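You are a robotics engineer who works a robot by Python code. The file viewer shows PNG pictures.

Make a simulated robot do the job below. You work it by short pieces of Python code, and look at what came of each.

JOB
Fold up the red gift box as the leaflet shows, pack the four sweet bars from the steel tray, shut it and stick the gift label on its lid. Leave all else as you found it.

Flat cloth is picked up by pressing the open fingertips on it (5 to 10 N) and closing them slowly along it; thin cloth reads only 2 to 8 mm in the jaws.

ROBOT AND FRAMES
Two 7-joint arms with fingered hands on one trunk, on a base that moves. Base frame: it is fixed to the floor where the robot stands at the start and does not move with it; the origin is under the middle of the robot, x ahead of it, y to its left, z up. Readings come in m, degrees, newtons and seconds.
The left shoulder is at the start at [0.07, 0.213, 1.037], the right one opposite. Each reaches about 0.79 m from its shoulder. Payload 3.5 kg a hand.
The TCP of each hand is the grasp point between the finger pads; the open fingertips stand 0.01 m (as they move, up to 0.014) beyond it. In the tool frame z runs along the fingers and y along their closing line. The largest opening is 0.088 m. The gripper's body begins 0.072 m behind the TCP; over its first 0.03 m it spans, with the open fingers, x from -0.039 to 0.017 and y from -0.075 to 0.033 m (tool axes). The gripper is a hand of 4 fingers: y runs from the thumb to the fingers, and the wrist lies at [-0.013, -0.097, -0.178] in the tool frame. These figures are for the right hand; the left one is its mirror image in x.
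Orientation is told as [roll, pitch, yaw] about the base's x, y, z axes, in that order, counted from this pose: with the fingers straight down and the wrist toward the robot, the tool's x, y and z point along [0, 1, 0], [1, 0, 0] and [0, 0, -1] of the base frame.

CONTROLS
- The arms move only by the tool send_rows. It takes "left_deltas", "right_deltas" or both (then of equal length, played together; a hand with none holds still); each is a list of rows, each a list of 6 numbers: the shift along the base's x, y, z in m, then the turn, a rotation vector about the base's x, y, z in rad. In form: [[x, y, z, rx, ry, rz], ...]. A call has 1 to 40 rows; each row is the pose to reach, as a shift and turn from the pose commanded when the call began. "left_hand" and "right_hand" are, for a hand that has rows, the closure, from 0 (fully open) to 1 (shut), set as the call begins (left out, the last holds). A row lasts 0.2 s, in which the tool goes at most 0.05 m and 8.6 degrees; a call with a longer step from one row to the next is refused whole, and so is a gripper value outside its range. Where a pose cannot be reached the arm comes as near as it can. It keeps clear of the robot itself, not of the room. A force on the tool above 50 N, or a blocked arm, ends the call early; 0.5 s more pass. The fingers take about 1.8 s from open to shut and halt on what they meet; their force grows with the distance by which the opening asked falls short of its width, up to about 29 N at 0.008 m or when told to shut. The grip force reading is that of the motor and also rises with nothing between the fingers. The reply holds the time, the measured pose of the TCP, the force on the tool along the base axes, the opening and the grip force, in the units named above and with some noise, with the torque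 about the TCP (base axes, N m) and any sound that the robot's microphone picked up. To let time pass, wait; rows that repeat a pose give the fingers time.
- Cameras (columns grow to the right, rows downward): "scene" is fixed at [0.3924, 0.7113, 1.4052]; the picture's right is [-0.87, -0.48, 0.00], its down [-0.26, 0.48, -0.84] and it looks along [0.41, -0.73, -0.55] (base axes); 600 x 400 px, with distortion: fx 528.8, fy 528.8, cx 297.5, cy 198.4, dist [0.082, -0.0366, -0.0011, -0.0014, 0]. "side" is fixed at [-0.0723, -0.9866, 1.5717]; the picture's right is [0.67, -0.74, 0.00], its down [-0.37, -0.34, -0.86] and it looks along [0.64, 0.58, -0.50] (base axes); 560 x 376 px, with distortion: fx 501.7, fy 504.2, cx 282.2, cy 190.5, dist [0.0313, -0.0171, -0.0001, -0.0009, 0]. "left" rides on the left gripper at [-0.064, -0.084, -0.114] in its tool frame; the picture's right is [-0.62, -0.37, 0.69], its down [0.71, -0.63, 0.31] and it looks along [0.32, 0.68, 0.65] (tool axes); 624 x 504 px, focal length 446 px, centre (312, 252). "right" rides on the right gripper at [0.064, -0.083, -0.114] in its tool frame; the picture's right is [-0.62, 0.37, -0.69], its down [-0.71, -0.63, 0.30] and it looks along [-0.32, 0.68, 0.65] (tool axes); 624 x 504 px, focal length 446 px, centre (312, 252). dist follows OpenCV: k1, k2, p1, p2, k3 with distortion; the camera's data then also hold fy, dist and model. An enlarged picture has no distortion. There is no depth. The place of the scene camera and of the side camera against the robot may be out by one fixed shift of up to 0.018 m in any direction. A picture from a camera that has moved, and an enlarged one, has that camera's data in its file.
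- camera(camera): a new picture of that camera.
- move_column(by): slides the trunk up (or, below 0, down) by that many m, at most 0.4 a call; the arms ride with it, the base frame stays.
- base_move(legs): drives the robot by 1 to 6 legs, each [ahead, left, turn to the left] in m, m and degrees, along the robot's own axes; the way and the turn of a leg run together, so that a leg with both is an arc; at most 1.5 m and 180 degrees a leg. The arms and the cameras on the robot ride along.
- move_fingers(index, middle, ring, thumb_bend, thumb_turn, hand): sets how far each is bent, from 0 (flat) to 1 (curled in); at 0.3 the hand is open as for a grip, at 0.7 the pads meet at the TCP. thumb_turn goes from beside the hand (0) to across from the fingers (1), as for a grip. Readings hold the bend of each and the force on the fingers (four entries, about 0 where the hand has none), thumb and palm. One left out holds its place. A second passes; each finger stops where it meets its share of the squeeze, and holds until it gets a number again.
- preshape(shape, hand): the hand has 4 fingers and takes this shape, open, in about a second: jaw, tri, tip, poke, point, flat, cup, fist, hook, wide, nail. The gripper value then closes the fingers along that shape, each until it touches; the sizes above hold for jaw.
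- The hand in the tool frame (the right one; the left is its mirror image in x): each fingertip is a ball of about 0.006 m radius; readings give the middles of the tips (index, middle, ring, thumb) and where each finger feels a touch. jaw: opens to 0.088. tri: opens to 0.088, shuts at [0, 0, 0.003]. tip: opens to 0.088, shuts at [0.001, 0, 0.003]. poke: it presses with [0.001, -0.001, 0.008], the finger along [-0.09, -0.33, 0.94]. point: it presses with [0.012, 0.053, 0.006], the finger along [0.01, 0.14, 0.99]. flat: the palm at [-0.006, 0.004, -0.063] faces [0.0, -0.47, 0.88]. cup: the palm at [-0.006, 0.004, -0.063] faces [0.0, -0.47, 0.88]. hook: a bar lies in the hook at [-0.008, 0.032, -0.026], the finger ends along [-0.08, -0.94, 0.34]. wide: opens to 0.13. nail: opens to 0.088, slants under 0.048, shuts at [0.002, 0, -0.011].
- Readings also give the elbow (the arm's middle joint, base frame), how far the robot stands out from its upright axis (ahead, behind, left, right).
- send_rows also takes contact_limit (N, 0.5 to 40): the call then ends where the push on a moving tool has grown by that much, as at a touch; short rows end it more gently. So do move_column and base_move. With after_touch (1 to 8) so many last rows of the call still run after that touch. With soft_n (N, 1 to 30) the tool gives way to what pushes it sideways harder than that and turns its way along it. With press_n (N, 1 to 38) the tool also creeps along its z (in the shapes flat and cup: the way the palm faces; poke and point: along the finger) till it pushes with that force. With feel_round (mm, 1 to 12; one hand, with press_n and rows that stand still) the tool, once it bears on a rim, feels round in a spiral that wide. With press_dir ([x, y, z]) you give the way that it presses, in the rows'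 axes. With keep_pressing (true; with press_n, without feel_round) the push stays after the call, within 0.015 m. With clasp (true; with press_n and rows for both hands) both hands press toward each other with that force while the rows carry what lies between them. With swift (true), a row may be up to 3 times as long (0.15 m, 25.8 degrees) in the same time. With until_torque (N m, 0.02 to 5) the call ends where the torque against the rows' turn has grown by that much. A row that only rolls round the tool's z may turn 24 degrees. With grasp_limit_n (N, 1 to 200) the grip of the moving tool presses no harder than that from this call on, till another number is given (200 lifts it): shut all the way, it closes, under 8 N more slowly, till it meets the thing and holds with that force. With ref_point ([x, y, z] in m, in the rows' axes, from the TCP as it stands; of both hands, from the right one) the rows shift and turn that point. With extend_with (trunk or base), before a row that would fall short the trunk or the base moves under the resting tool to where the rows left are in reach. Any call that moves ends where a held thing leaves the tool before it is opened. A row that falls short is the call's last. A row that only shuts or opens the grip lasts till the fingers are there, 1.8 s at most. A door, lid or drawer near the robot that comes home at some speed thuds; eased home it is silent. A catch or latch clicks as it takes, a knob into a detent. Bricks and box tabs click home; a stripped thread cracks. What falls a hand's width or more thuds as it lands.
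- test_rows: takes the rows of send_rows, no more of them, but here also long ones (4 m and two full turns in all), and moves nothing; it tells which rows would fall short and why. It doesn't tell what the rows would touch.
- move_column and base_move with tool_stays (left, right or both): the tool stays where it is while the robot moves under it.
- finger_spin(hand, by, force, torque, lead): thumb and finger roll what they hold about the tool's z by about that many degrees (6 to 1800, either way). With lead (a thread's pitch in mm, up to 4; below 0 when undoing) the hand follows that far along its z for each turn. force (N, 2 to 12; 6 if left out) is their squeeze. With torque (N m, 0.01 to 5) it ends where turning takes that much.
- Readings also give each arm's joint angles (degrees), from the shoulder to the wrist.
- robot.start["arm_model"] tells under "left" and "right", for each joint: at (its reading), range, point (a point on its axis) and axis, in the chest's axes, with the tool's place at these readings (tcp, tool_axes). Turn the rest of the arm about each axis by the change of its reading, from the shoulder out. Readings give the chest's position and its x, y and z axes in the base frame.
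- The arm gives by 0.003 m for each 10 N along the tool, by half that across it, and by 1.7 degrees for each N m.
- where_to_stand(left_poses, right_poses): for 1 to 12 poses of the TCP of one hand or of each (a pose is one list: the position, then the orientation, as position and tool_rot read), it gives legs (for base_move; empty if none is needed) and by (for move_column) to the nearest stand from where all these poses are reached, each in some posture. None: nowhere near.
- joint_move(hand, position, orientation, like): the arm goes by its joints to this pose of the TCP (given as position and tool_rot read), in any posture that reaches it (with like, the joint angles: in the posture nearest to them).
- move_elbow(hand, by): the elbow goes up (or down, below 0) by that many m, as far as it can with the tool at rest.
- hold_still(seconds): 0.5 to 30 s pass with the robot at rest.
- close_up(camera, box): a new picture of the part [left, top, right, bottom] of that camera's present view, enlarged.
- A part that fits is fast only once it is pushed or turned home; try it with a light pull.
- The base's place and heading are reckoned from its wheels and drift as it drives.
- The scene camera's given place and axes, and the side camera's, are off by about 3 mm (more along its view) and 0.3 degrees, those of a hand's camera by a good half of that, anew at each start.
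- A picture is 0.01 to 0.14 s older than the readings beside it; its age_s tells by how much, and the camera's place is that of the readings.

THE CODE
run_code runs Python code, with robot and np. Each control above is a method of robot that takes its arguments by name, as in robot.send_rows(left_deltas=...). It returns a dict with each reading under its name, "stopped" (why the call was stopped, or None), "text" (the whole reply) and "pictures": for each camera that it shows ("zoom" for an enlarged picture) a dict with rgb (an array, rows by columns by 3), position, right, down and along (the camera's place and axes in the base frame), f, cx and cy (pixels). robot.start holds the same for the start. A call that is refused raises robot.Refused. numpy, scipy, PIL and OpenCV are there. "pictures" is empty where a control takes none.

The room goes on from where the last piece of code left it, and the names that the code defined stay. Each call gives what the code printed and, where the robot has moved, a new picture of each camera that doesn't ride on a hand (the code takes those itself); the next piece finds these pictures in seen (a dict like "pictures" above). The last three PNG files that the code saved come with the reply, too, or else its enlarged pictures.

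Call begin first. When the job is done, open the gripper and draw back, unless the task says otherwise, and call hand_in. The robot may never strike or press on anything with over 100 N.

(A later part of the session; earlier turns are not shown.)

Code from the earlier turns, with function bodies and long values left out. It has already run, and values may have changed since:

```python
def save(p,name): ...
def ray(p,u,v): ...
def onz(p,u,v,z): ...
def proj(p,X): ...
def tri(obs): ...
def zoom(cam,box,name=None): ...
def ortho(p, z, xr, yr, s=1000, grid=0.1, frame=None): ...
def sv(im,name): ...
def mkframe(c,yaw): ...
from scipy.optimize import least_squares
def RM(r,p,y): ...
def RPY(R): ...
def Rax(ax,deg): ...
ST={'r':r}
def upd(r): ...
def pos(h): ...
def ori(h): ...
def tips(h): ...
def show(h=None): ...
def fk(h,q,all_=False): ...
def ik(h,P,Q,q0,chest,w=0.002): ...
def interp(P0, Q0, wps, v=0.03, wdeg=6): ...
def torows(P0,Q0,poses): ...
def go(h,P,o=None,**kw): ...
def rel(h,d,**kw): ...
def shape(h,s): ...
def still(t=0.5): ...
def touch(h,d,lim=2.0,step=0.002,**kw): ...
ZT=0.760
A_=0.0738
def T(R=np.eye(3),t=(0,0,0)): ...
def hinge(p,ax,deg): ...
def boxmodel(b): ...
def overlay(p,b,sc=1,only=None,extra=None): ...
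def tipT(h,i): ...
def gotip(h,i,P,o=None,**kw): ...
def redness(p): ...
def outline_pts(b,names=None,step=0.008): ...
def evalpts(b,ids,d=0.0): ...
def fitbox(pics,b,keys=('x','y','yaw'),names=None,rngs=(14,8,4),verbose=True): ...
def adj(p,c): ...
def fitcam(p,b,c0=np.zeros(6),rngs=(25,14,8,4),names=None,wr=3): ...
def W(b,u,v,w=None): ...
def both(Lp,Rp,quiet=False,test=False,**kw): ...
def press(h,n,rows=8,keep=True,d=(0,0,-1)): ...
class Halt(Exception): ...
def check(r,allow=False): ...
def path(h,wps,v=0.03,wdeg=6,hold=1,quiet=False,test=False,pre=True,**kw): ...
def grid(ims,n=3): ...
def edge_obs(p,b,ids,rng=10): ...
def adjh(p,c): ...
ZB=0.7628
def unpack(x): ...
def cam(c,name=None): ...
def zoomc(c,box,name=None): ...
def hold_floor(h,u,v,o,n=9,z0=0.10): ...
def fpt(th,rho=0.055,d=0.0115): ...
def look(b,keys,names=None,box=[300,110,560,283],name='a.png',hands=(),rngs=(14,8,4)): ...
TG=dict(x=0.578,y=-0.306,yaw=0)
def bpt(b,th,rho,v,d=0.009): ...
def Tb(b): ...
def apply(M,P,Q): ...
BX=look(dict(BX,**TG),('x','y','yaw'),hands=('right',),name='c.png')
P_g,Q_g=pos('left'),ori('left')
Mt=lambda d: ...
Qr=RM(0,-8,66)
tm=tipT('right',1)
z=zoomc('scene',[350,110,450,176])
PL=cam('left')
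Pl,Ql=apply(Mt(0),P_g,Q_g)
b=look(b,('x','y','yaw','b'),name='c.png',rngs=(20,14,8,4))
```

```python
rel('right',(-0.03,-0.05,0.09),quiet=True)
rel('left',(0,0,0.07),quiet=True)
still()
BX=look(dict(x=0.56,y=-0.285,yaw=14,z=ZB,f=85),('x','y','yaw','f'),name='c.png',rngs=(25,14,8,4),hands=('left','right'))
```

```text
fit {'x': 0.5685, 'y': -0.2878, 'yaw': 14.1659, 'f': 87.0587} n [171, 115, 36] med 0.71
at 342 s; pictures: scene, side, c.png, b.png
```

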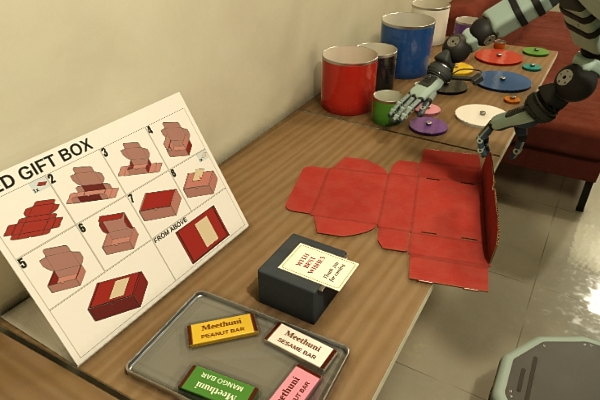

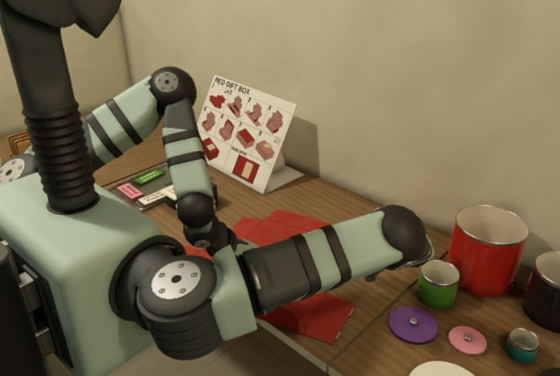

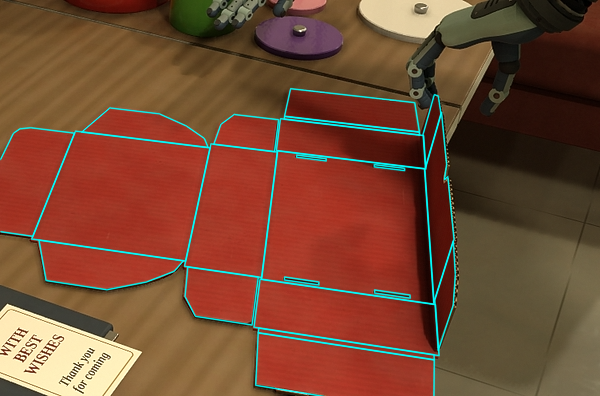

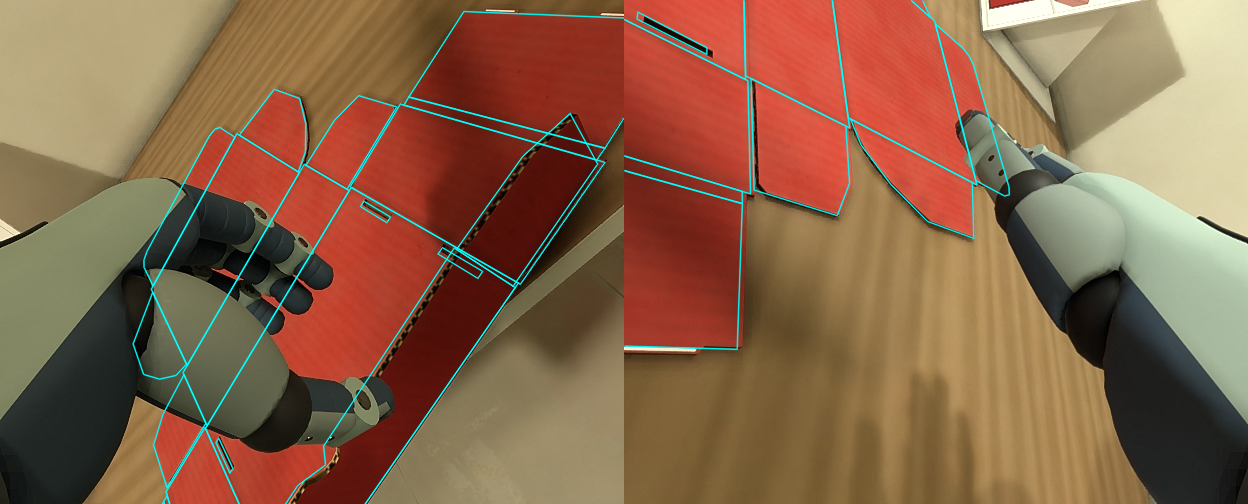

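```python
def fingers(h,**kw):
    r=upd(robot.move_fingers(hand=h,**kw)); return r
shape('right','nail'); upd(robot.send_rows(right_deltas=[[0]*6]*3,right_hand=0.45))
fingers('right',index=0,middle=0,ring=0)
yw=BX['yaw']; pg=W(BX,-A_-0.001,-0.06,0.045)
go('left',pg+[0,0,0.05],(0,0,yw),quiet=True)
go('left',pg,(0,0,yw),v=0.015,quiet=True)
r=upd(robot.send_rows(left_deltas=[[0]*6]*4,left_hand=1,grasp_limit_n=24)); show('left')
M=Tb(dict(x=0.579,y=-0.31,yaw=-2.5))@np.linalg.inv(Tb(BX))
P1,Q1=apply(M,pos('left'),ori('left'))
path('left',[(P1+[0,0,0.001],Q1)],v=0.004,wdeg=1)
BX=look(dict(BX,**TG),('x','y','yaw'),hands=('right',),name='c.png',rngs=(25,14,8,4))
print(ST['r']['right_fingertips'],ST['r']['right_bend'])
```

```text
left p [0.5099, -0.3633, 0.8046] rot [0.0, 0.1, 14.0] F [0.3, -0.1, 0.5] w 0.0 ff [12.6, 8.4, 3.1, 0.0, 23.2, 0.1] q [109, -20, 50, 116, 71, 23, 60]
left joints allow a turn about the tool's z of: [200.0, -20.0]
left p [0.5031, -0.3666, 0.8062] rot [0.2, 0.0, -2.2] F [0.1, -0.2, 0.1] w 0.0 ff [15.7, 5.5, 0.5, 0.0, 21.8, 0.0] q [108, -14, 50, 122, 69, 35, 44]
left joints allow a turn about the tool's z of: [20.0, -40.0]
fit {'x': 0.5823, 'y': -0.278, 'yaw': 1.7837} n [43, 12] med 1.41
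[[0.0101, 0.0805, -0.0201], [-0.009, 0.0893, -0.0167], [-0.0266, 0.0821, -0.0196], [0.0002, -0.0307, -0.0114]] [0.0, 0.0, 0.0, 0.38, 1.0]
at 355 s; pictures: scene, side, c.png, b.png
```

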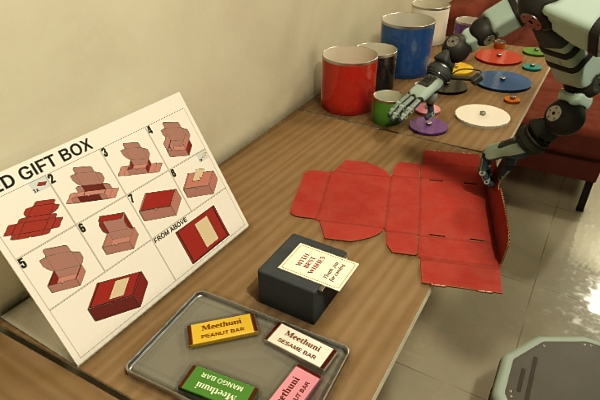

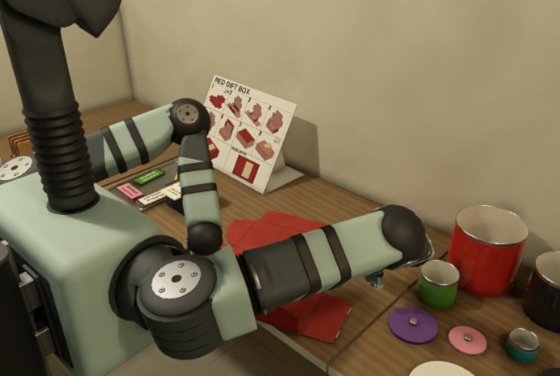

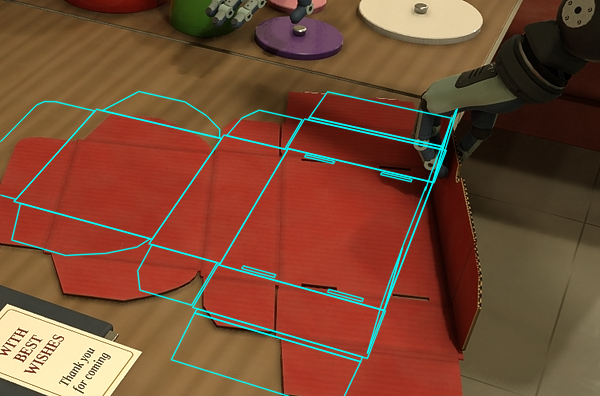

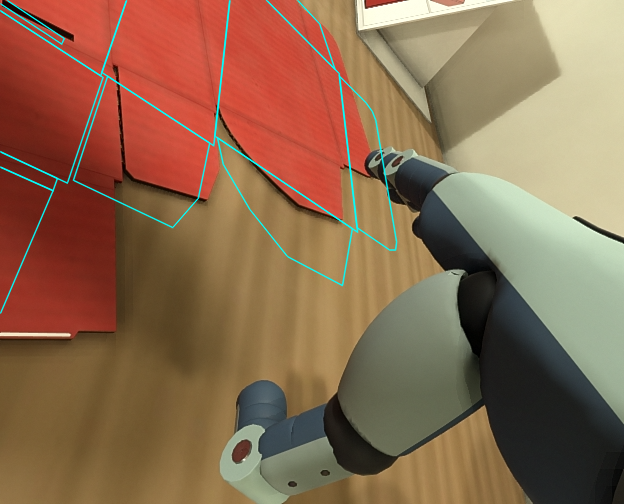

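```python
z=zoomc('scene',[280,130,540,302]); PR=cam('right')
def fitpts(obs,b,keys):
    # obs: (pic, panel, (u,v) flat coords, px, py)
    def f(x):
        bb=dict(b); bb.update(dict(zip(keys,x))); m=boxmodel(bb)
        return np.concatenate([proj(p,(m[n][1]@np.array([uv[0],uv[1],0,1]))[:3])[0]-[px,py] for p,n,uv,px,py in obs])
    s=least_squares(f,[b.get(k,0) for k in keys],x_scale=[0.001 if k in('x','y','z') else 0.5 for k in keys],loss='soft_l1')
    bb=dict(b); bb.update(dict(zip(keys,map(float,s.x)))); print({k:round(bb[k],4) for k in keys},np.round(s.fun,1)); return bb
zz=zoomc('scene',[300,110,560,283])
b=fitpts([(zz,'floor',(0.039,0.108),319,286),(zz,'floor',(-0.039,0.108),412,297),(zz,'floor',(0.039,-0.108),317,161),(zz,'floor',(-0.039,-0.108),395,168)],BX,('x','y','yaw'))
b=fitbox([z,PR],b,('x','y','yaw','f','oR'))
sv(overlay(z,b),'a.png'); sv(overlay(PR,b),'b.png'); cam('left','c.png'); show()
```

```text
{'x': 0.5568, 'y': -0.2877, 'yaw': 16.8933} [ 0.8  0.1 -0.7 -0.2 -0.2 -0.2  0.1  0.6]
fit {'x': 0.5581, 'y': -0.2892, 'yaw': 16.8864, 'f': 86.5518, 'oR': -0.0448} n [200, 52] med 0.49
left p [0.5031, -0.3666, 0.8062] rot [0.2, 0.0, -2.2] F [0.1, -0.2, 0.1] w 0.0 ff [15.7, 5.5, 0.5, 0.0, 21.8, 0.0] q [108, -14, 50, 122, 69, 35, 44]
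right p [0.7288, -0.5265, 0.8301] rot [-0.2, -8.1, 65.6] F [0.7, -0.2, -0.4] w 0.0978 ff [0.0, 0.0, 0.0, 0.0, 0.0, 0.1] q [101, 29, 33, 70, -8, -30, -84]
left joints allow a turn about the tool's z of: [20.0, -40.0]
at 355 s; pictures: a.png, b.png, c.png
```

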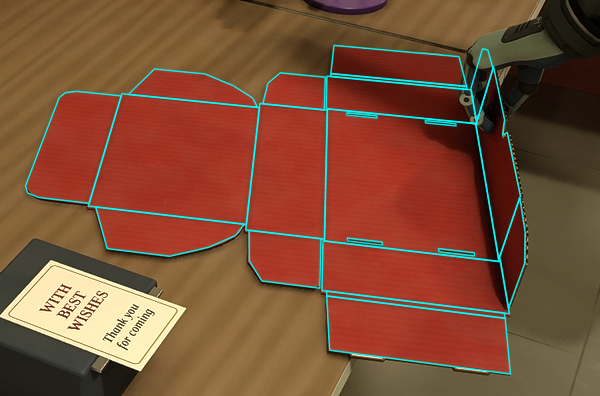

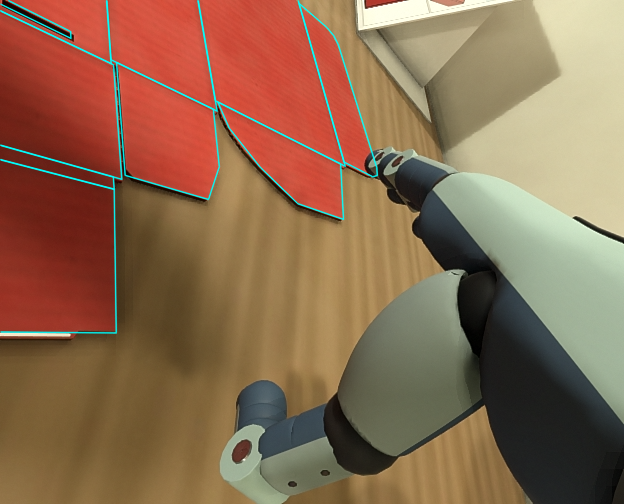

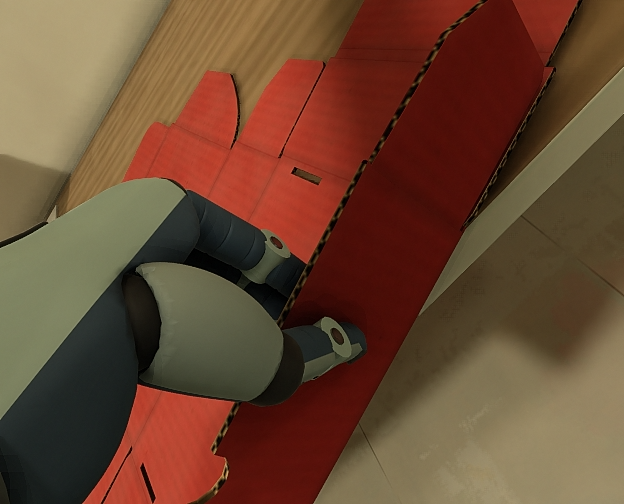

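```python
BX=dict(b); BX['oR']=0
shape('right','point'); still()
def toB(b,P): 
    q=np.linalg.inv(Tb(b))@np.r_[P,1]; return np.array([q[0],q[1],P[2]-ZT])
piv=toB(BX,pos('left')); print(piv)
Qp=RM(0,0,15)
gotip('right',0,W(BX,0.083,-0.225,0.06),Qp,quiet=True)
gotip('right',0,W(BX,0.083,-0.225,0.016),Qp,quiet=True)
touch('right',(0,0,-0.016),2.2,step=0.001); print(tips('right')[0])
tr=tips('right')[0]; orr=pos('right')-tr; zr=tr[2]+0.0007; Pl0=pos('left')
TG=dict(x=0.580,y=-0.30,yaw=-1.0)
Lp=[];Rp=[]
for s in np.linspace(0,1,30):
    bb={k:BX[k]+(TG[k]-BX[k])*s for k in TG}
    a=W(bb,piv[0],piv[1]);a[2]=Pl0[2]; c=W(bb,0.0745,-0.225);c[2]=zr
    Lp.append((a,ori('left')));Rp.append((c+orr,ori('right')))
Lp+=Lp[-1:];Rp+=Rp[-1:]
both(Lp,Rp)
path('right',[(pos('right')+[0.005,0,0.01],None),(pos('right')+[0.03,0,0.08],None)],quiet=True)
BX=look(dict(BX,**TG),('x','y','yaw'),hands=('right',),name='c.png',rngs=(25,14,8,4))
```

```text
[-0.0749 -0.058   0.0463]
[ 0.7044 -0.4805  0.7646]
left p [0.5048, -0.3569, 0.8064] rot [0.1, 0.1, -2.3] F [0.2, 0.8, -0.4] w 0.0 ff [10.5, 5.8, 4.3, 0.0, 21.4, 0.0] q [107, -12, 49, 123, 68, 37, 43]
right p [0.6021, -0.5514, 0.7645] rot [-0.3, -0.2, 15.0] F [0.1, 0.8, 1.7] w 0.0 ff [1.1, 0.0, 0.0, 0.0, 0.1, 0.0] q [105, 35, 29, 113, 11, 35, -47]
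left joints allow a turn about the tool's z of: [20.0, -40.0] | right joints allow a turn about the tool's z of: [220.0, -200.0]
fit {'x': 0.5728, 'y': -0.2892, 'yaw': 5.2613} n [185, 47] med 0.6
at 372 s; pictures: scene, side, c.png, b.png
```

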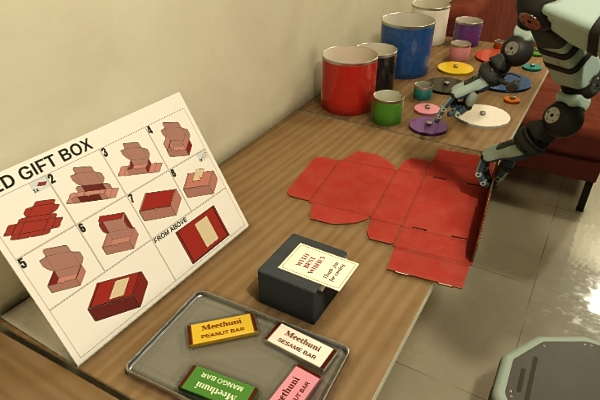

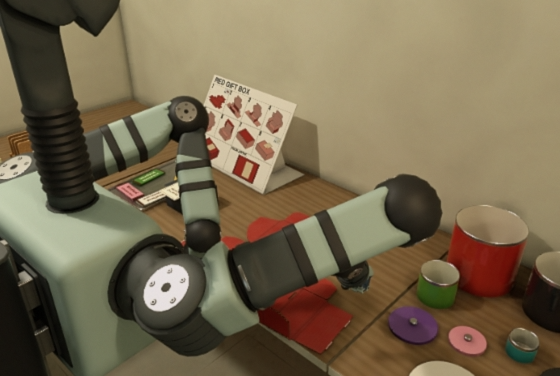

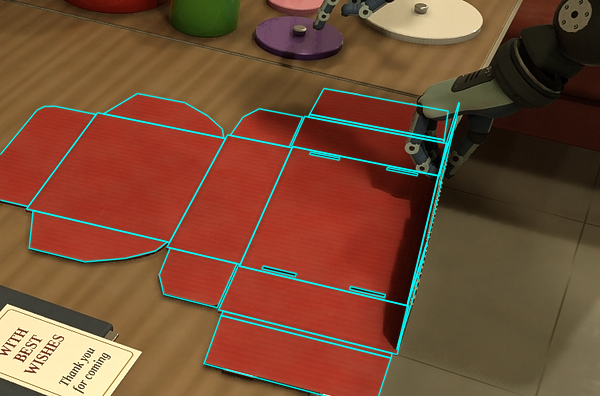

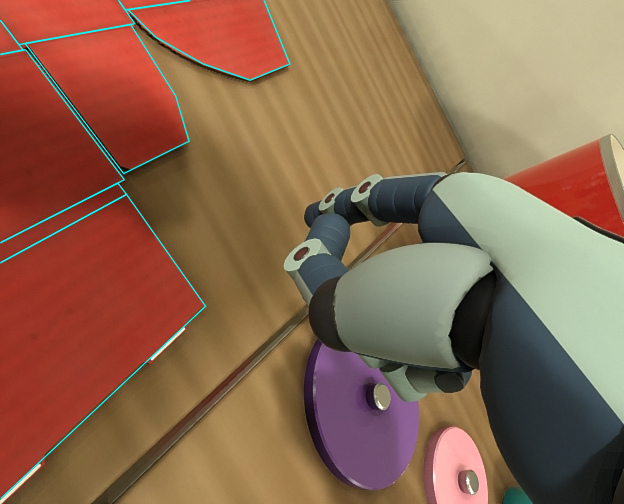

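```python
go('left',pos('left'),(0,0,-11),wdeg=2,quiet=True)
BX=look(BX,('x','y','yaw'),hands=('right',),name='c.png')
piv=toB(BX,pos('left')); print(piv)
gotip('right',0,W(BX,0.083,-0.235,0.016),Qp,quiet=True)
touch('right',(0,0,-0.016),2.2,step=0.001); print(tips('right')[0])
tr=tips('right')[0]; orr=pos('right')-tr; zr=tr[2]+0.0003; Pl0=pos('left')
TG=dict(x=0.580,y=-0.295,yaw=-2.0)
Lp=[];Rp=[]
for s in np.linspace(0,1,20):
    bb={k:BX[k]+(TG[k]-BX[k])*s for k in TG}
    a=W(bb,piv[0],piv[1]);a[2]=Pl0[2]; c=W(bb,0.083-0.0085*min(1,s*4),-0.235);c[2]=zr
    Lp.append((a,ori('left')));Rp.append((c+orr,ori('right')))
Lp+=Lp[-1:];Rp+=Rp[-1:]
both(Lp,Rp)
cam('right','a.png')
path('right',[(pos('right')+[0.005,0,0.01],None),(pos('right')+[0.03,0,0.08],None)],quiet=True)
BX=look(dict(BX,**TG),('x','y','yaw'),hands=('right',),name='c.png',rngs=(25,14,8,4))
```

```text
fit {'x': 0.576, 'y': -0.2933, 'yaw': 2.2843} n [142, 46] med 0.51
[-0.0738 -0.0602  0.0465]
[ 0.6676 -0.5247  0.7641]
left p [0.5032, -0.3517, 0.8059] rot [0.2, 0.0, -11.3] F [0.4, -0.3, -0.4] w 0.0 ff [11.1, 6.8, 4.0, 0.1, 22.1, 0.1] q [108, -7, 47, 126, 60, 42, 28]
right p [0.5985, -0.5576, 0.7641] rot [-0.1, 0.1, 15.0] F [1.3, 0.7, 2.2] w 0.0809 ff [2.4, 0.1, 0.1, 0.0, 0.0, 0.0] q [106, 36, 28, 114, 10, 35, -48]
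left joints allow a turn about the tool's z of: [10.0, -60.0] | right joints allow a turn about the tool's z of: [220.0, -200.0]
fit {'x': 0.579, 'y': -0.2947, 'yaw': -1.226} n [211, 53] med 0.56
at 384 s; pictures: scene, side, a.png, c.png, b.png
```

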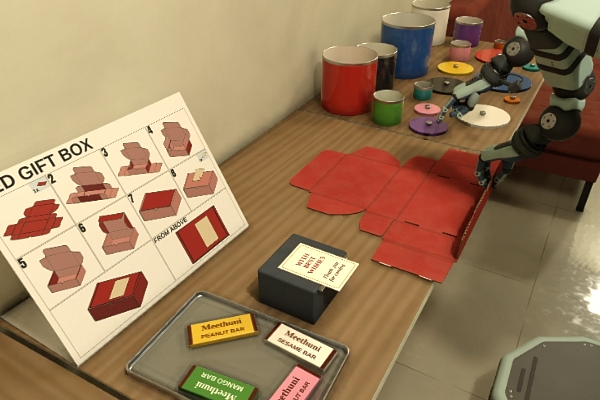

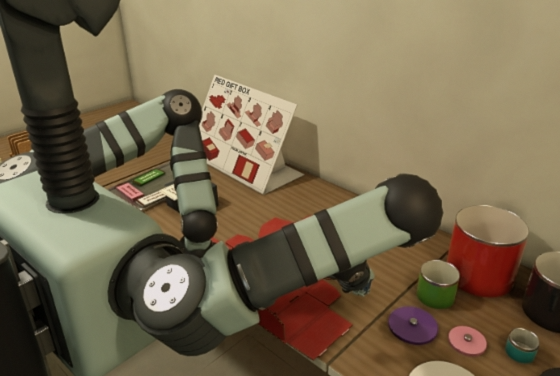

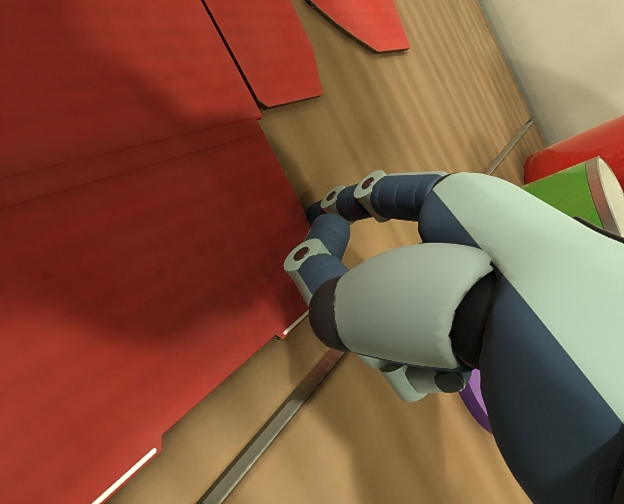

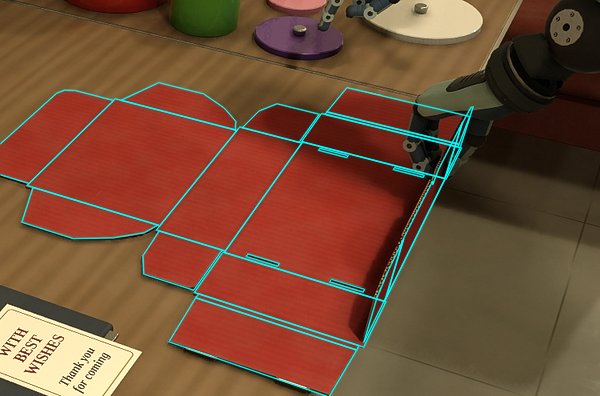

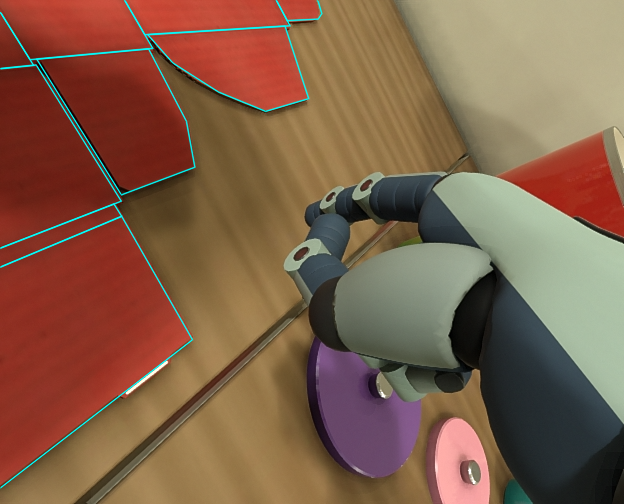

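```python
shape('right','nail'); upd(robot.send_rows(right_deltas=[[0]*6]*3,right_hand=0.45))
fingers('right',index=0,middle=0,ring=0); still(2.0); print(ST['r']['right_fingertips'])
Qn=RM(0,-14,60); dn=np.array([np.cos(np.radians(60)),np.sin(np.radians(60)),0])
ph=W(BX,0.174,-0.170,0.0)
gotip('right',3,ph+[0,0,0.08],Qn,quiet=True); gotip('right',3,ph+[0,0,0.025],Qn,quiet=True)
touch('right',(0,0,-0.016),2.2,step=0.001); show('right'); print(tips('right'))
rel('right',(0,0,0.001),quiet=True)
P_g,Q_g=pos('left'),ori('left')
a0=W(BX,0.07,0.265,0); ax=W(BX,0.35,0.09,0)-a0
path('left',[apply(Mt(-d),P_g,Q_g) for d in (3,6,8)],v=0.008)
show('right')
PR=cam('right','a.png'); z=zoomc('scene',[340,115,450,188],'b.png'); PL=cam('left','c.png')
```

```text
[[0.0107, 0.0807, -0.0217], [-0.0087, 0.0739, -0.0087], [-0.0274, 0.0677, -0.0115], [-0.0001, -0.0313, -0.0116]]
right p [0.7652, -0.4393, 0.7645] rot [-0.1, -13.7, 59.8] F [-0.1, 0.4, -0.3] w 0.0976 ff [0.0, 0.1, 0.1, 0.0, 0.0, 0.0] q [84, 15, 37, 50, -16, -23, -75]
right joints allow a turn about the tool's z of: [110.0, -20.0]
[[ 0.7928 -0.3706  0.8047]
 [ 0.8141 -0.3729  0.8012]
 [ 0.8266 -0.3881  0.8033]
 [ 0.7486 -0.468   0.7684]]
left p [0.5102, -0.3448, 0.8553] rot [-7.2, 3.1, -11.0] F [-0.5, 0.7, -0.4] w 0.0 ff [13.3, 7.4, 1.6, 0.0, 22.4, 0.0] q [116, 8, 50, 132, 49, 36, 17]
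left joints allow a turn about the tool's z of: [190.0, -210.0]
right p [0.7662, -0.437, 0.7676] rot [-0.2, -13.6, 59.8] F [0.0, 0.4, 0.0] w 0.0976 ff [0.0, 0.0, 0.0, 0.0, 0.1, 0.0] q [84, 15, 37, 50, -16, -23, -75]
left joints allow a turn about the tool's z of: [190.0, -210.0]
at 399 s; pictures: scene, side, a.png, b.png, c.png
```

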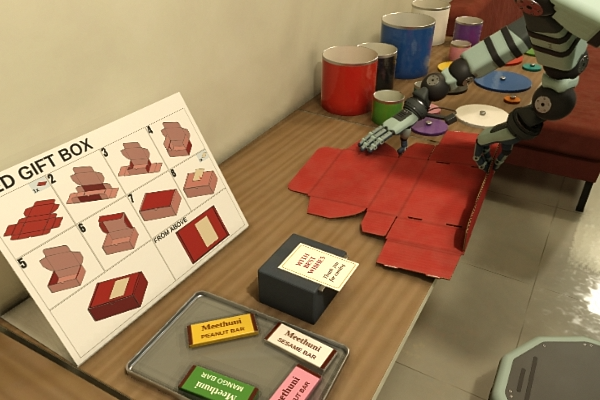

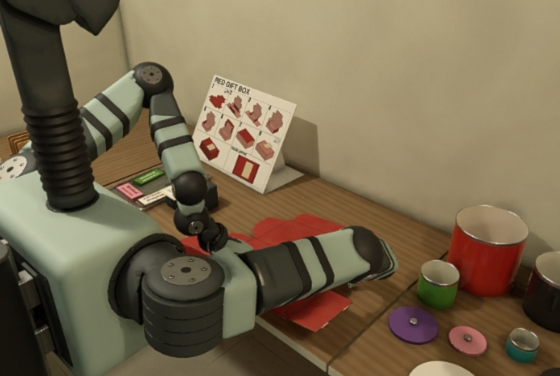

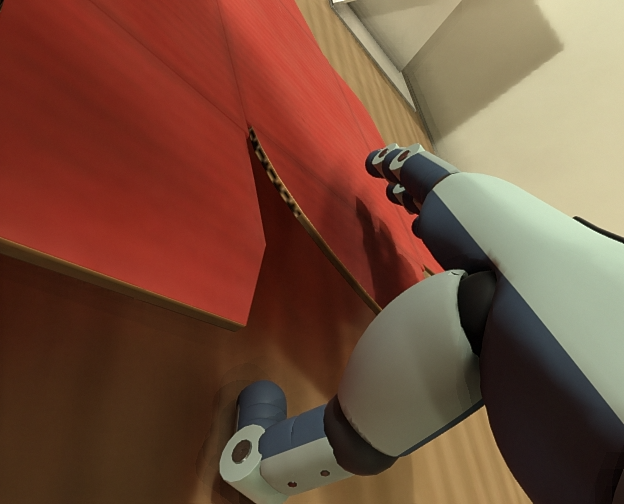

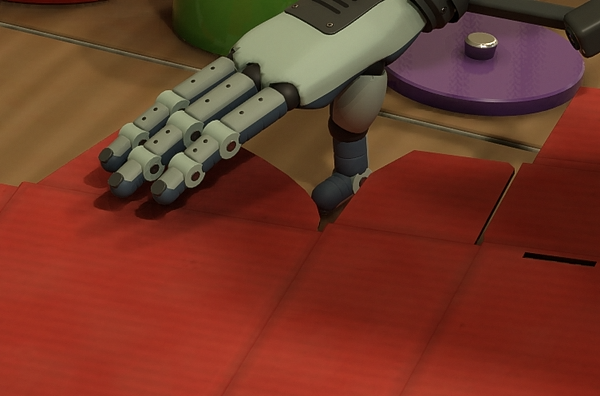

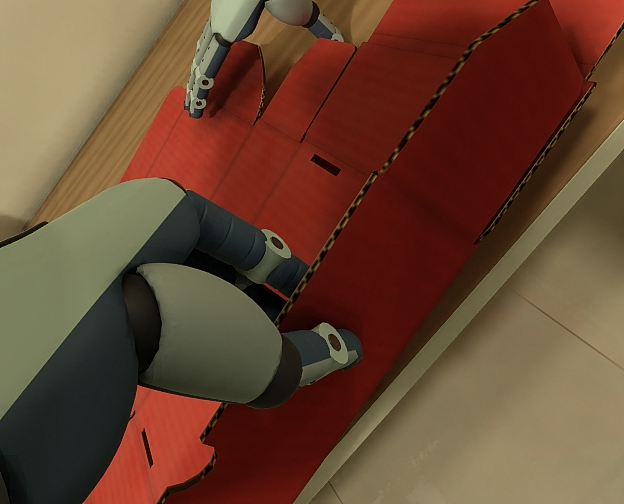

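```python
print(tri([(PL,258,43),(z,248,148)]),tri([(PL,256,122),(z,322,230),(PR,247,127)]),tri([(PL,319,39),(z,414,151),(PR,245,325)]))
print(tips('right'))
```

```text
(array([ 0.7799, -0.4449,  0.799 ]), [0.003066868572927868, 0.0030668685729280886]) (array([ 0.7236, -0.392 ,  0.7937]), [0.0015673825432757499, 0.0010863423397672832, 0.0010108486780818781]) (array([ 0.7062, -0.4639,  0.8036]), [0.0005396739393828716, 0.00026779516687617215, 0.00040562934039640726])
[[ 0.7938 -0.3682  0.8076]
 [ 0.8151 -0.3705  0.8042]
 [ 0.8276 -0.3857  0.8064]
 [ 0.7496 -0.4657  0.7715]]
at 399 s; pictures: none, as the robot has not moved
```

```python
gotip('right',3,(0.776,-0.435,0.7705),Qn,v=0.006); print(tips('right')[3])
cam('right','a.png')
path('left',[apply(Mt(-d),P_g,Q_g) for d in (6,3,0.3)],v=0.006,quiet=True)
show(); PR=cam('right','b.png'); z=zoomc('scene',[300,110,560,283],'c.png')
```

```text
right p [0.79, -0.4069, 0.7646] rot [0.1, -14.4, 59.8] F [0.9, 0.1, -0.5] w 0.0976 ff [0.1, 0.0, 0.0, 0.0, 0.2, 0.1] q [76, 6, 41, 30, -14, -32, -72]
right joints allow a turn about the tool's z of: [100.0, 0.0]
[ 0.7734 -0.4357  0.7681]
left p [0.5052, -0.3519, 0.8091] rot [-0.3, -0.2, -10.9] F [0.7, -0.2, -0.2] w 0.0 ff [14.8, 5.5, 1.0, 0.0, 21.7, 0.0] q [109, -7, 47, 126, 59, 42, 29]
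right p [0.7902, -0.4074, 0.7645] rot [0.1, -14.4, 59.8] F [0.2, 0.0, -1.3] w 0.0976 ff [0.0, 0.0, 0.0, 0.0, 0.6, 0.0] q [76, 6, 41, 30, -14, -32, -72]
left joints allow a turn about the tool's z of: [10.0, -60.0]
at 403 s; pictures: scene, side, a.png, b.png, c.png
```

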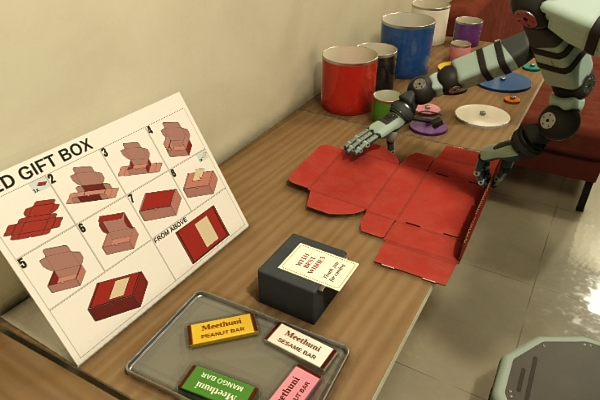

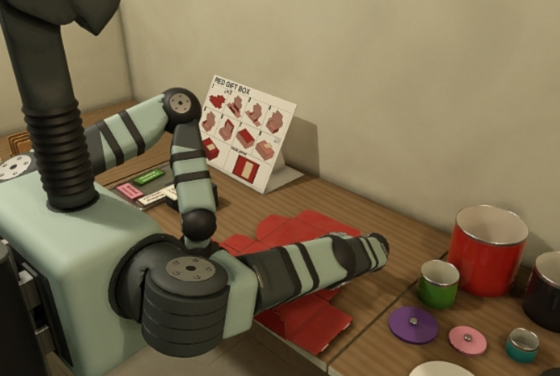

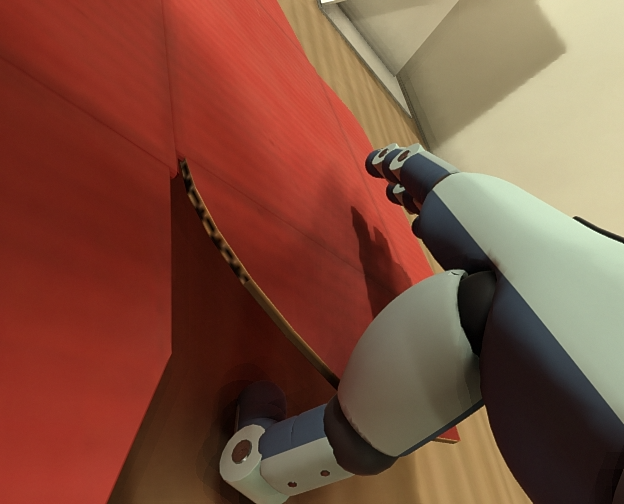

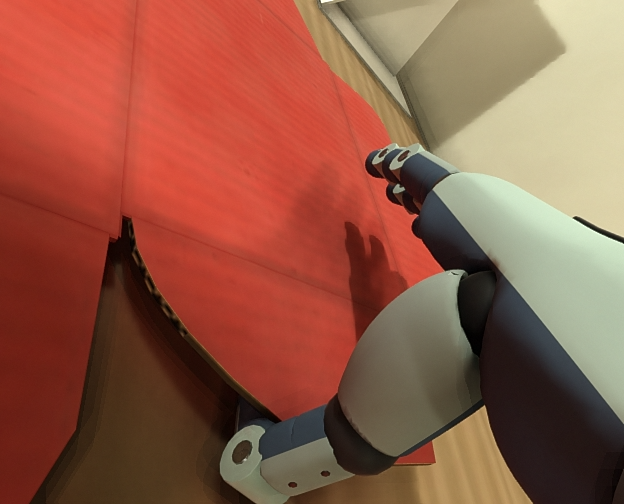

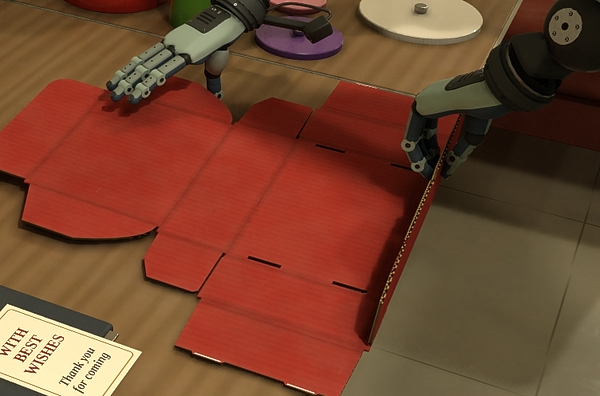

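```python
rel('left',(0,0,-0.002),quiet=True)
upd(robot.send_rows(left_deltas=[[0]*6]*3,left_hand=0.55))
rel('left',(0,0,0.055),quiet=True); show('right')
b=look(dict(BX,b=4),('x','y','yaw','b'),name='c.png'); BX=dict(b)
go('left',W(BX,-0.01,0.02,0.11),(0,-1,-70),quiet=True,left_hand=0)
go('left',W(BX,0.01,0.0,0.035),(0,-1,-70),quiet=True)
go('left',W(BX,0.01,0.0,0.014),(0,-1,-70),v=0.004,quiet=True)
touch('left',(0,0,-0.008),3,step=0.001); press('left',16); show('right')
BX=look(dict(BX,b=6),('x','y','yaw','b'),name='a.png',hands=('right',))
print(toB(BX,tips('right')[3]))
```

```text
right p [0.79, -0.4073, 0.7649] rot [0.2, -14.4, 59.9] F [0.5, -0.3, -0.6] w 0.0976 ff [0.0, 0.0, 0.0, 0.0, 0.5, 0.0] q [76, 6, 41, 29, -14, -32, -72]
left joints allow a turn about the tool's z of: [180.0, -60.0]
fit {'x': 0.5804, 'y': -0.2955, 'yaw': 0.482, 'b': 4.385} n [107] med 0.87
left p [0.5912, -0.2962, 0.7706] rot [0.4, -2.1, -70.2] F [-2.0, 4.0, 17.6] w 0.0826 ff [0.0, 11.3, 0.0, 0.0, 5.8, 0.0] q [98, 31, 41, 101, 5, -1, -93]
left joints allow a turn about the tool's z of: [130.0, -170.0]
right p [0.7898, -0.4064, 0.7645] rot [0.1, -14.4, 59.9] F [0.4, -0.2, -1.0] w 0.0976 ff [0.0, 0.1, 0.0, 0.0, 1.0, 0.0] q [76, 6, 41, 30, -14, -32, -72]
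left joints allow a turn about the tool's z of: [130.0, -170.0]
fit {'x': 0.5793, 'y': -0.2921, 'yaw': 0.6046, 'b': 4.821} n [129, 10] med 0.79
[ 0.1924 -0.1452  0.008 ]
at 417 s; pictures: scene, side, c.png, a.png, b.png
```

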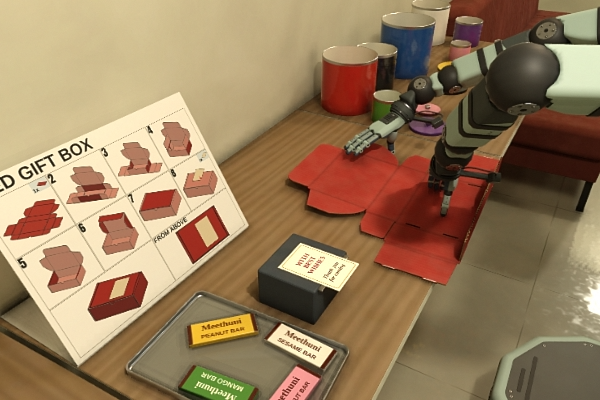

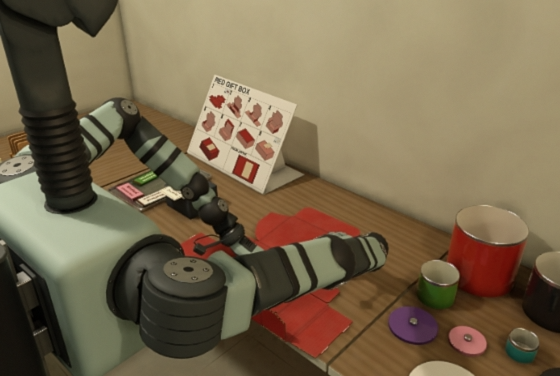

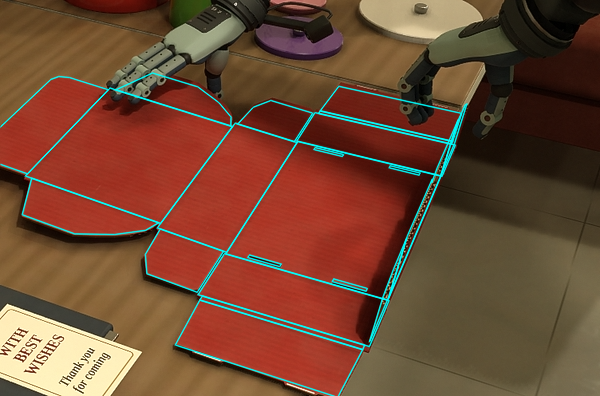

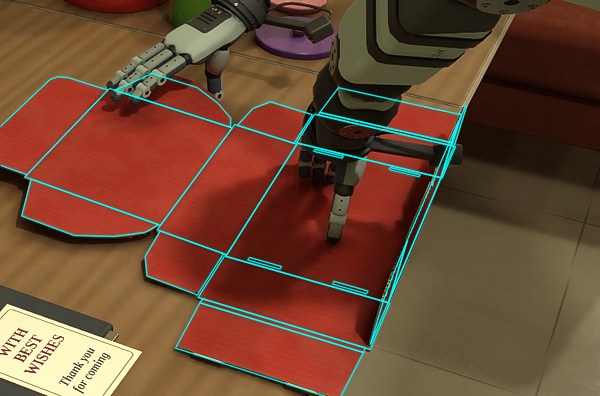

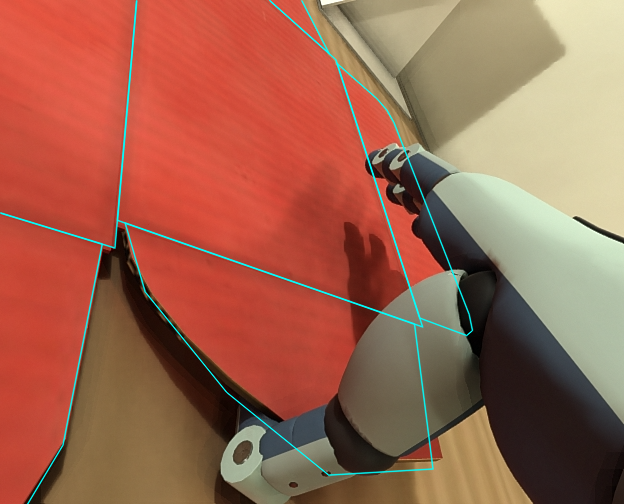

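```python
H0=tips('right')[3].copy(); QH0=ori('right').copy(); tth=tipT('right',3).copy()
def vaxis(b): return Rax((0,0,1),b['yaw'])@np.array([0,1.,0])
def hookpose(th,k=0.85,inn=0.0):
    M=hinge(W(BX,A_,0,0.0015),-vaxis(BX),th); P=M[:3,:3]@H0+M[:3,3]+vaxis(BX)*inn
    Q=Rax(-vaxis(BX),th*k)@QH0; return (P-Q@tth,Q)
path('right',[hookpose(t) for t in (10,25,40,55,70,85)],test=True)
for t in (8,16,25):
    path('right',[hookpose(t,inn=0.003)],v=0.006,wdeg=3,quiet=True); print(t,ST['r']['right_finger forces'],ST['r']['right_ft_force'])
BX=look(dict(BX,b=22,dR=10,lid=5),('x','y','yaw','b','lid','dR'),name='a.png',hands=('right',),box=[270,70,560,263])
```

```text
every row is in reach
8 [0.0, 0.1, 0.1, 0.0, 1.8, 0.0] [1.4, -0.4, -1.3]
16 [0.1, 0.0, 0.0, 0.1, 2.9, 0.0] [1.1, -0.7, -2.9]
25 [0.0, 0.1, 0.0, 0.0, 2.8, 0.1] [0.4, -1.4, -3.3]
fit {'x': 0.5787, 'y': -0.2921, 'yaw': 0.4728, 'b': 20.475, 'lid': 5.5023, 'dR': 24.6124} n [117, 9] med 0.45
at 421 s; pictures: scene, side, a.png, b.png
```

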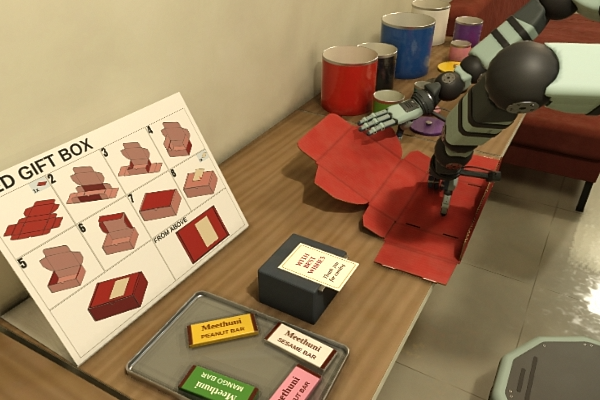

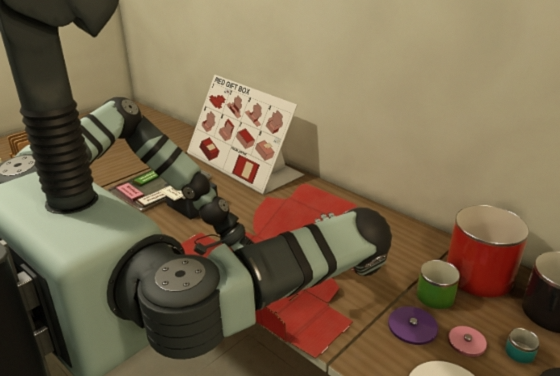

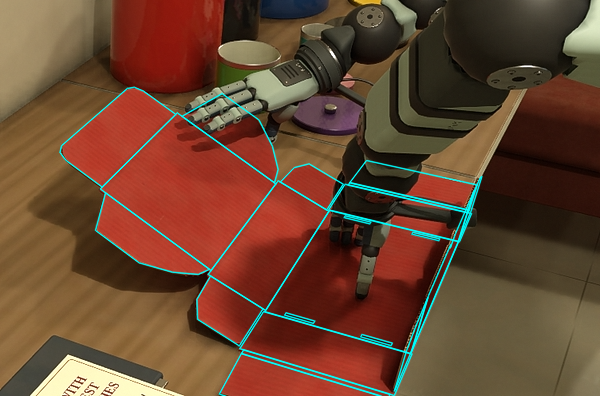

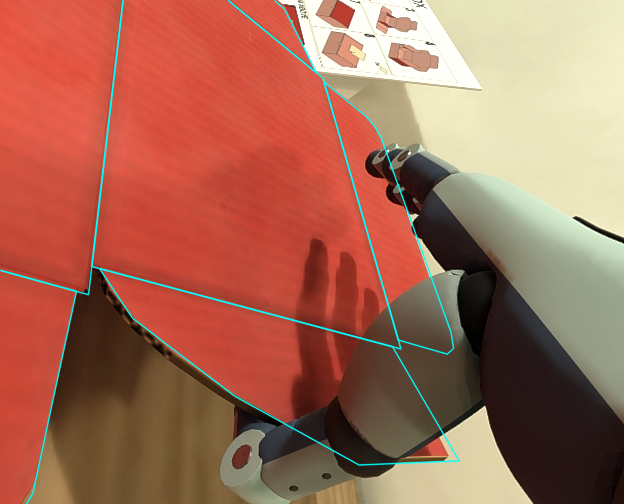

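```python
for t in (33,41,50):
    path('right',[hookpose(t,inn=0.007)],v=0.006,wdeg=3,quiet=True); print(t,ST['r']['right_finger forces'],ST['r']['right_ft_force'])
BX=look(dict(BX,b=42,dR=28,lid=8),('x','y','yaw','b','lid','dR'),name='a.png',hands=('right',),box=[270,50,560,263])
```

```text
33 [0.0, 0.1, 0.1, 0.0, 2.6, 0.0] [1.8, -1.3, -1.7]
41 [0.1, 0.0, 0.0, 0.1, 2.9, 0.0] [1.5, -0.8, -2.8]
50 [0.0, 0.1, 0.0, 0.0, 2.4, 0.1] [2.2, -0.7, -2.4]
fit {'x': 0.5784, 'y': -0.2923, 'yaw': 0.4625, 'b': 41.7404, 'lid': 5.58, 'dR': 38.8795} n [81, 14] med 0.49
at 427 s; pictures: scene, side, a.png, b.png
```

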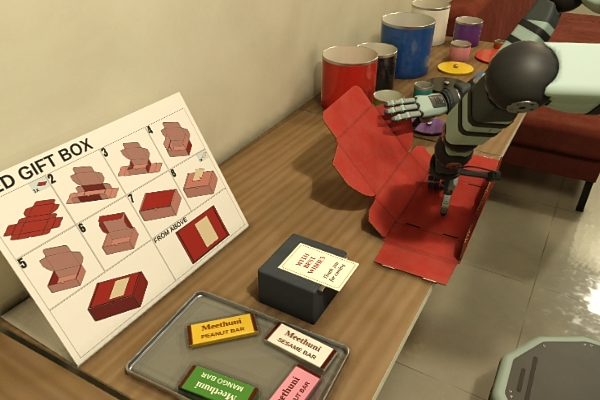

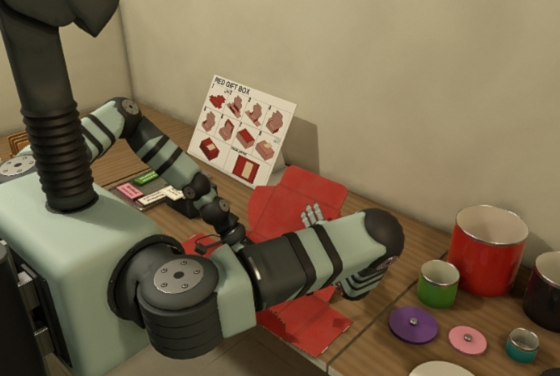

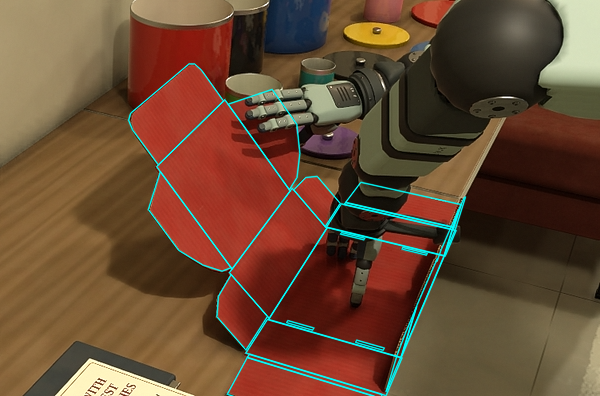

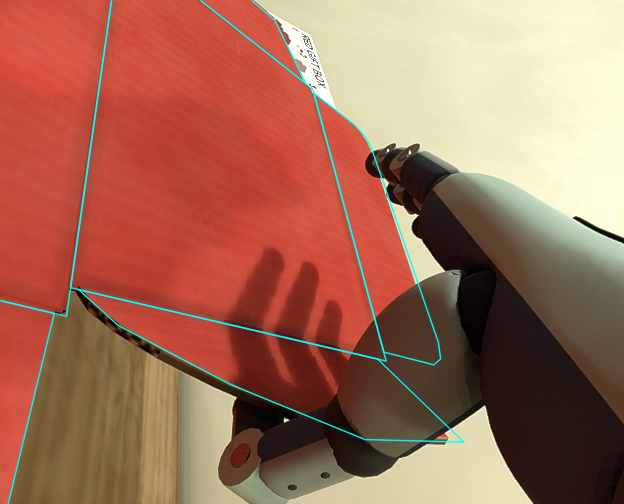

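```python
for t,inn in ((58,0.010),(66,0.012),(74,0.013),(82,0.014)):
    path('right',[hookpose(t,inn=inn)],v=0.006,wdeg=3,quiet=True); print(t,ST['r']['right_finger forces'],ST['r']['right_ft_force'])
BX=look(dict(BX,b=72,dR=45,lid=6),('x','y','yaw','b','lid','dR'),name='a.png',hands=('right',),box=[270,40,560,263])
show()
```

```text
58 [0.0, 0.0, 0.0, 0.0, 2.6, 0.0] [1.9, -1.8, -0.9]
66 [0.1, 0.0, 0.0, 0.0, 2.5, 0.1] [2.7, -0.8, -0.3]
74 [0.0, 0.0, 0.0, 0.0, 2.5, 0.0] [2.1, -2.0, -1.9]
82 [0.0, 0.1, 0.0, 0.1, 2.1, 0.1] [1.7, -1.1, -0.4]
fit {'x': 0.5784, 'y': -0.2916, 'yaw': 0.5546, 'b': 67.6978, 'lid': 7.3259, 'dR': 57.5371} n [88, 12] med 0.85
left p [0.5907, -0.2979, 0.7712] rot [0.4, -1.7, -70.0] F [-0.2, 2.7, 16.8] w 0.0784 ff [0.1, 9.7, 0.0, 0.0, 7.1, 0.1] q [98, 30, 41, 101, 6, -1, -93]
right p [0.6725, -0.3944, 0.8947] rot [-74.8, -33.2, 94.5] F [1.7, -1.1, -0.4] w 0.099 ff [0.0, 0.1, 0.0, 0.1, 2.1, 0.1] q [80, 23, 30, 95, -79, 22, -164]
right joints allow a turn about the tool's z of: [120.0, -100.0]
at 435 s; pictures: scene, side, a.png, b.png
```

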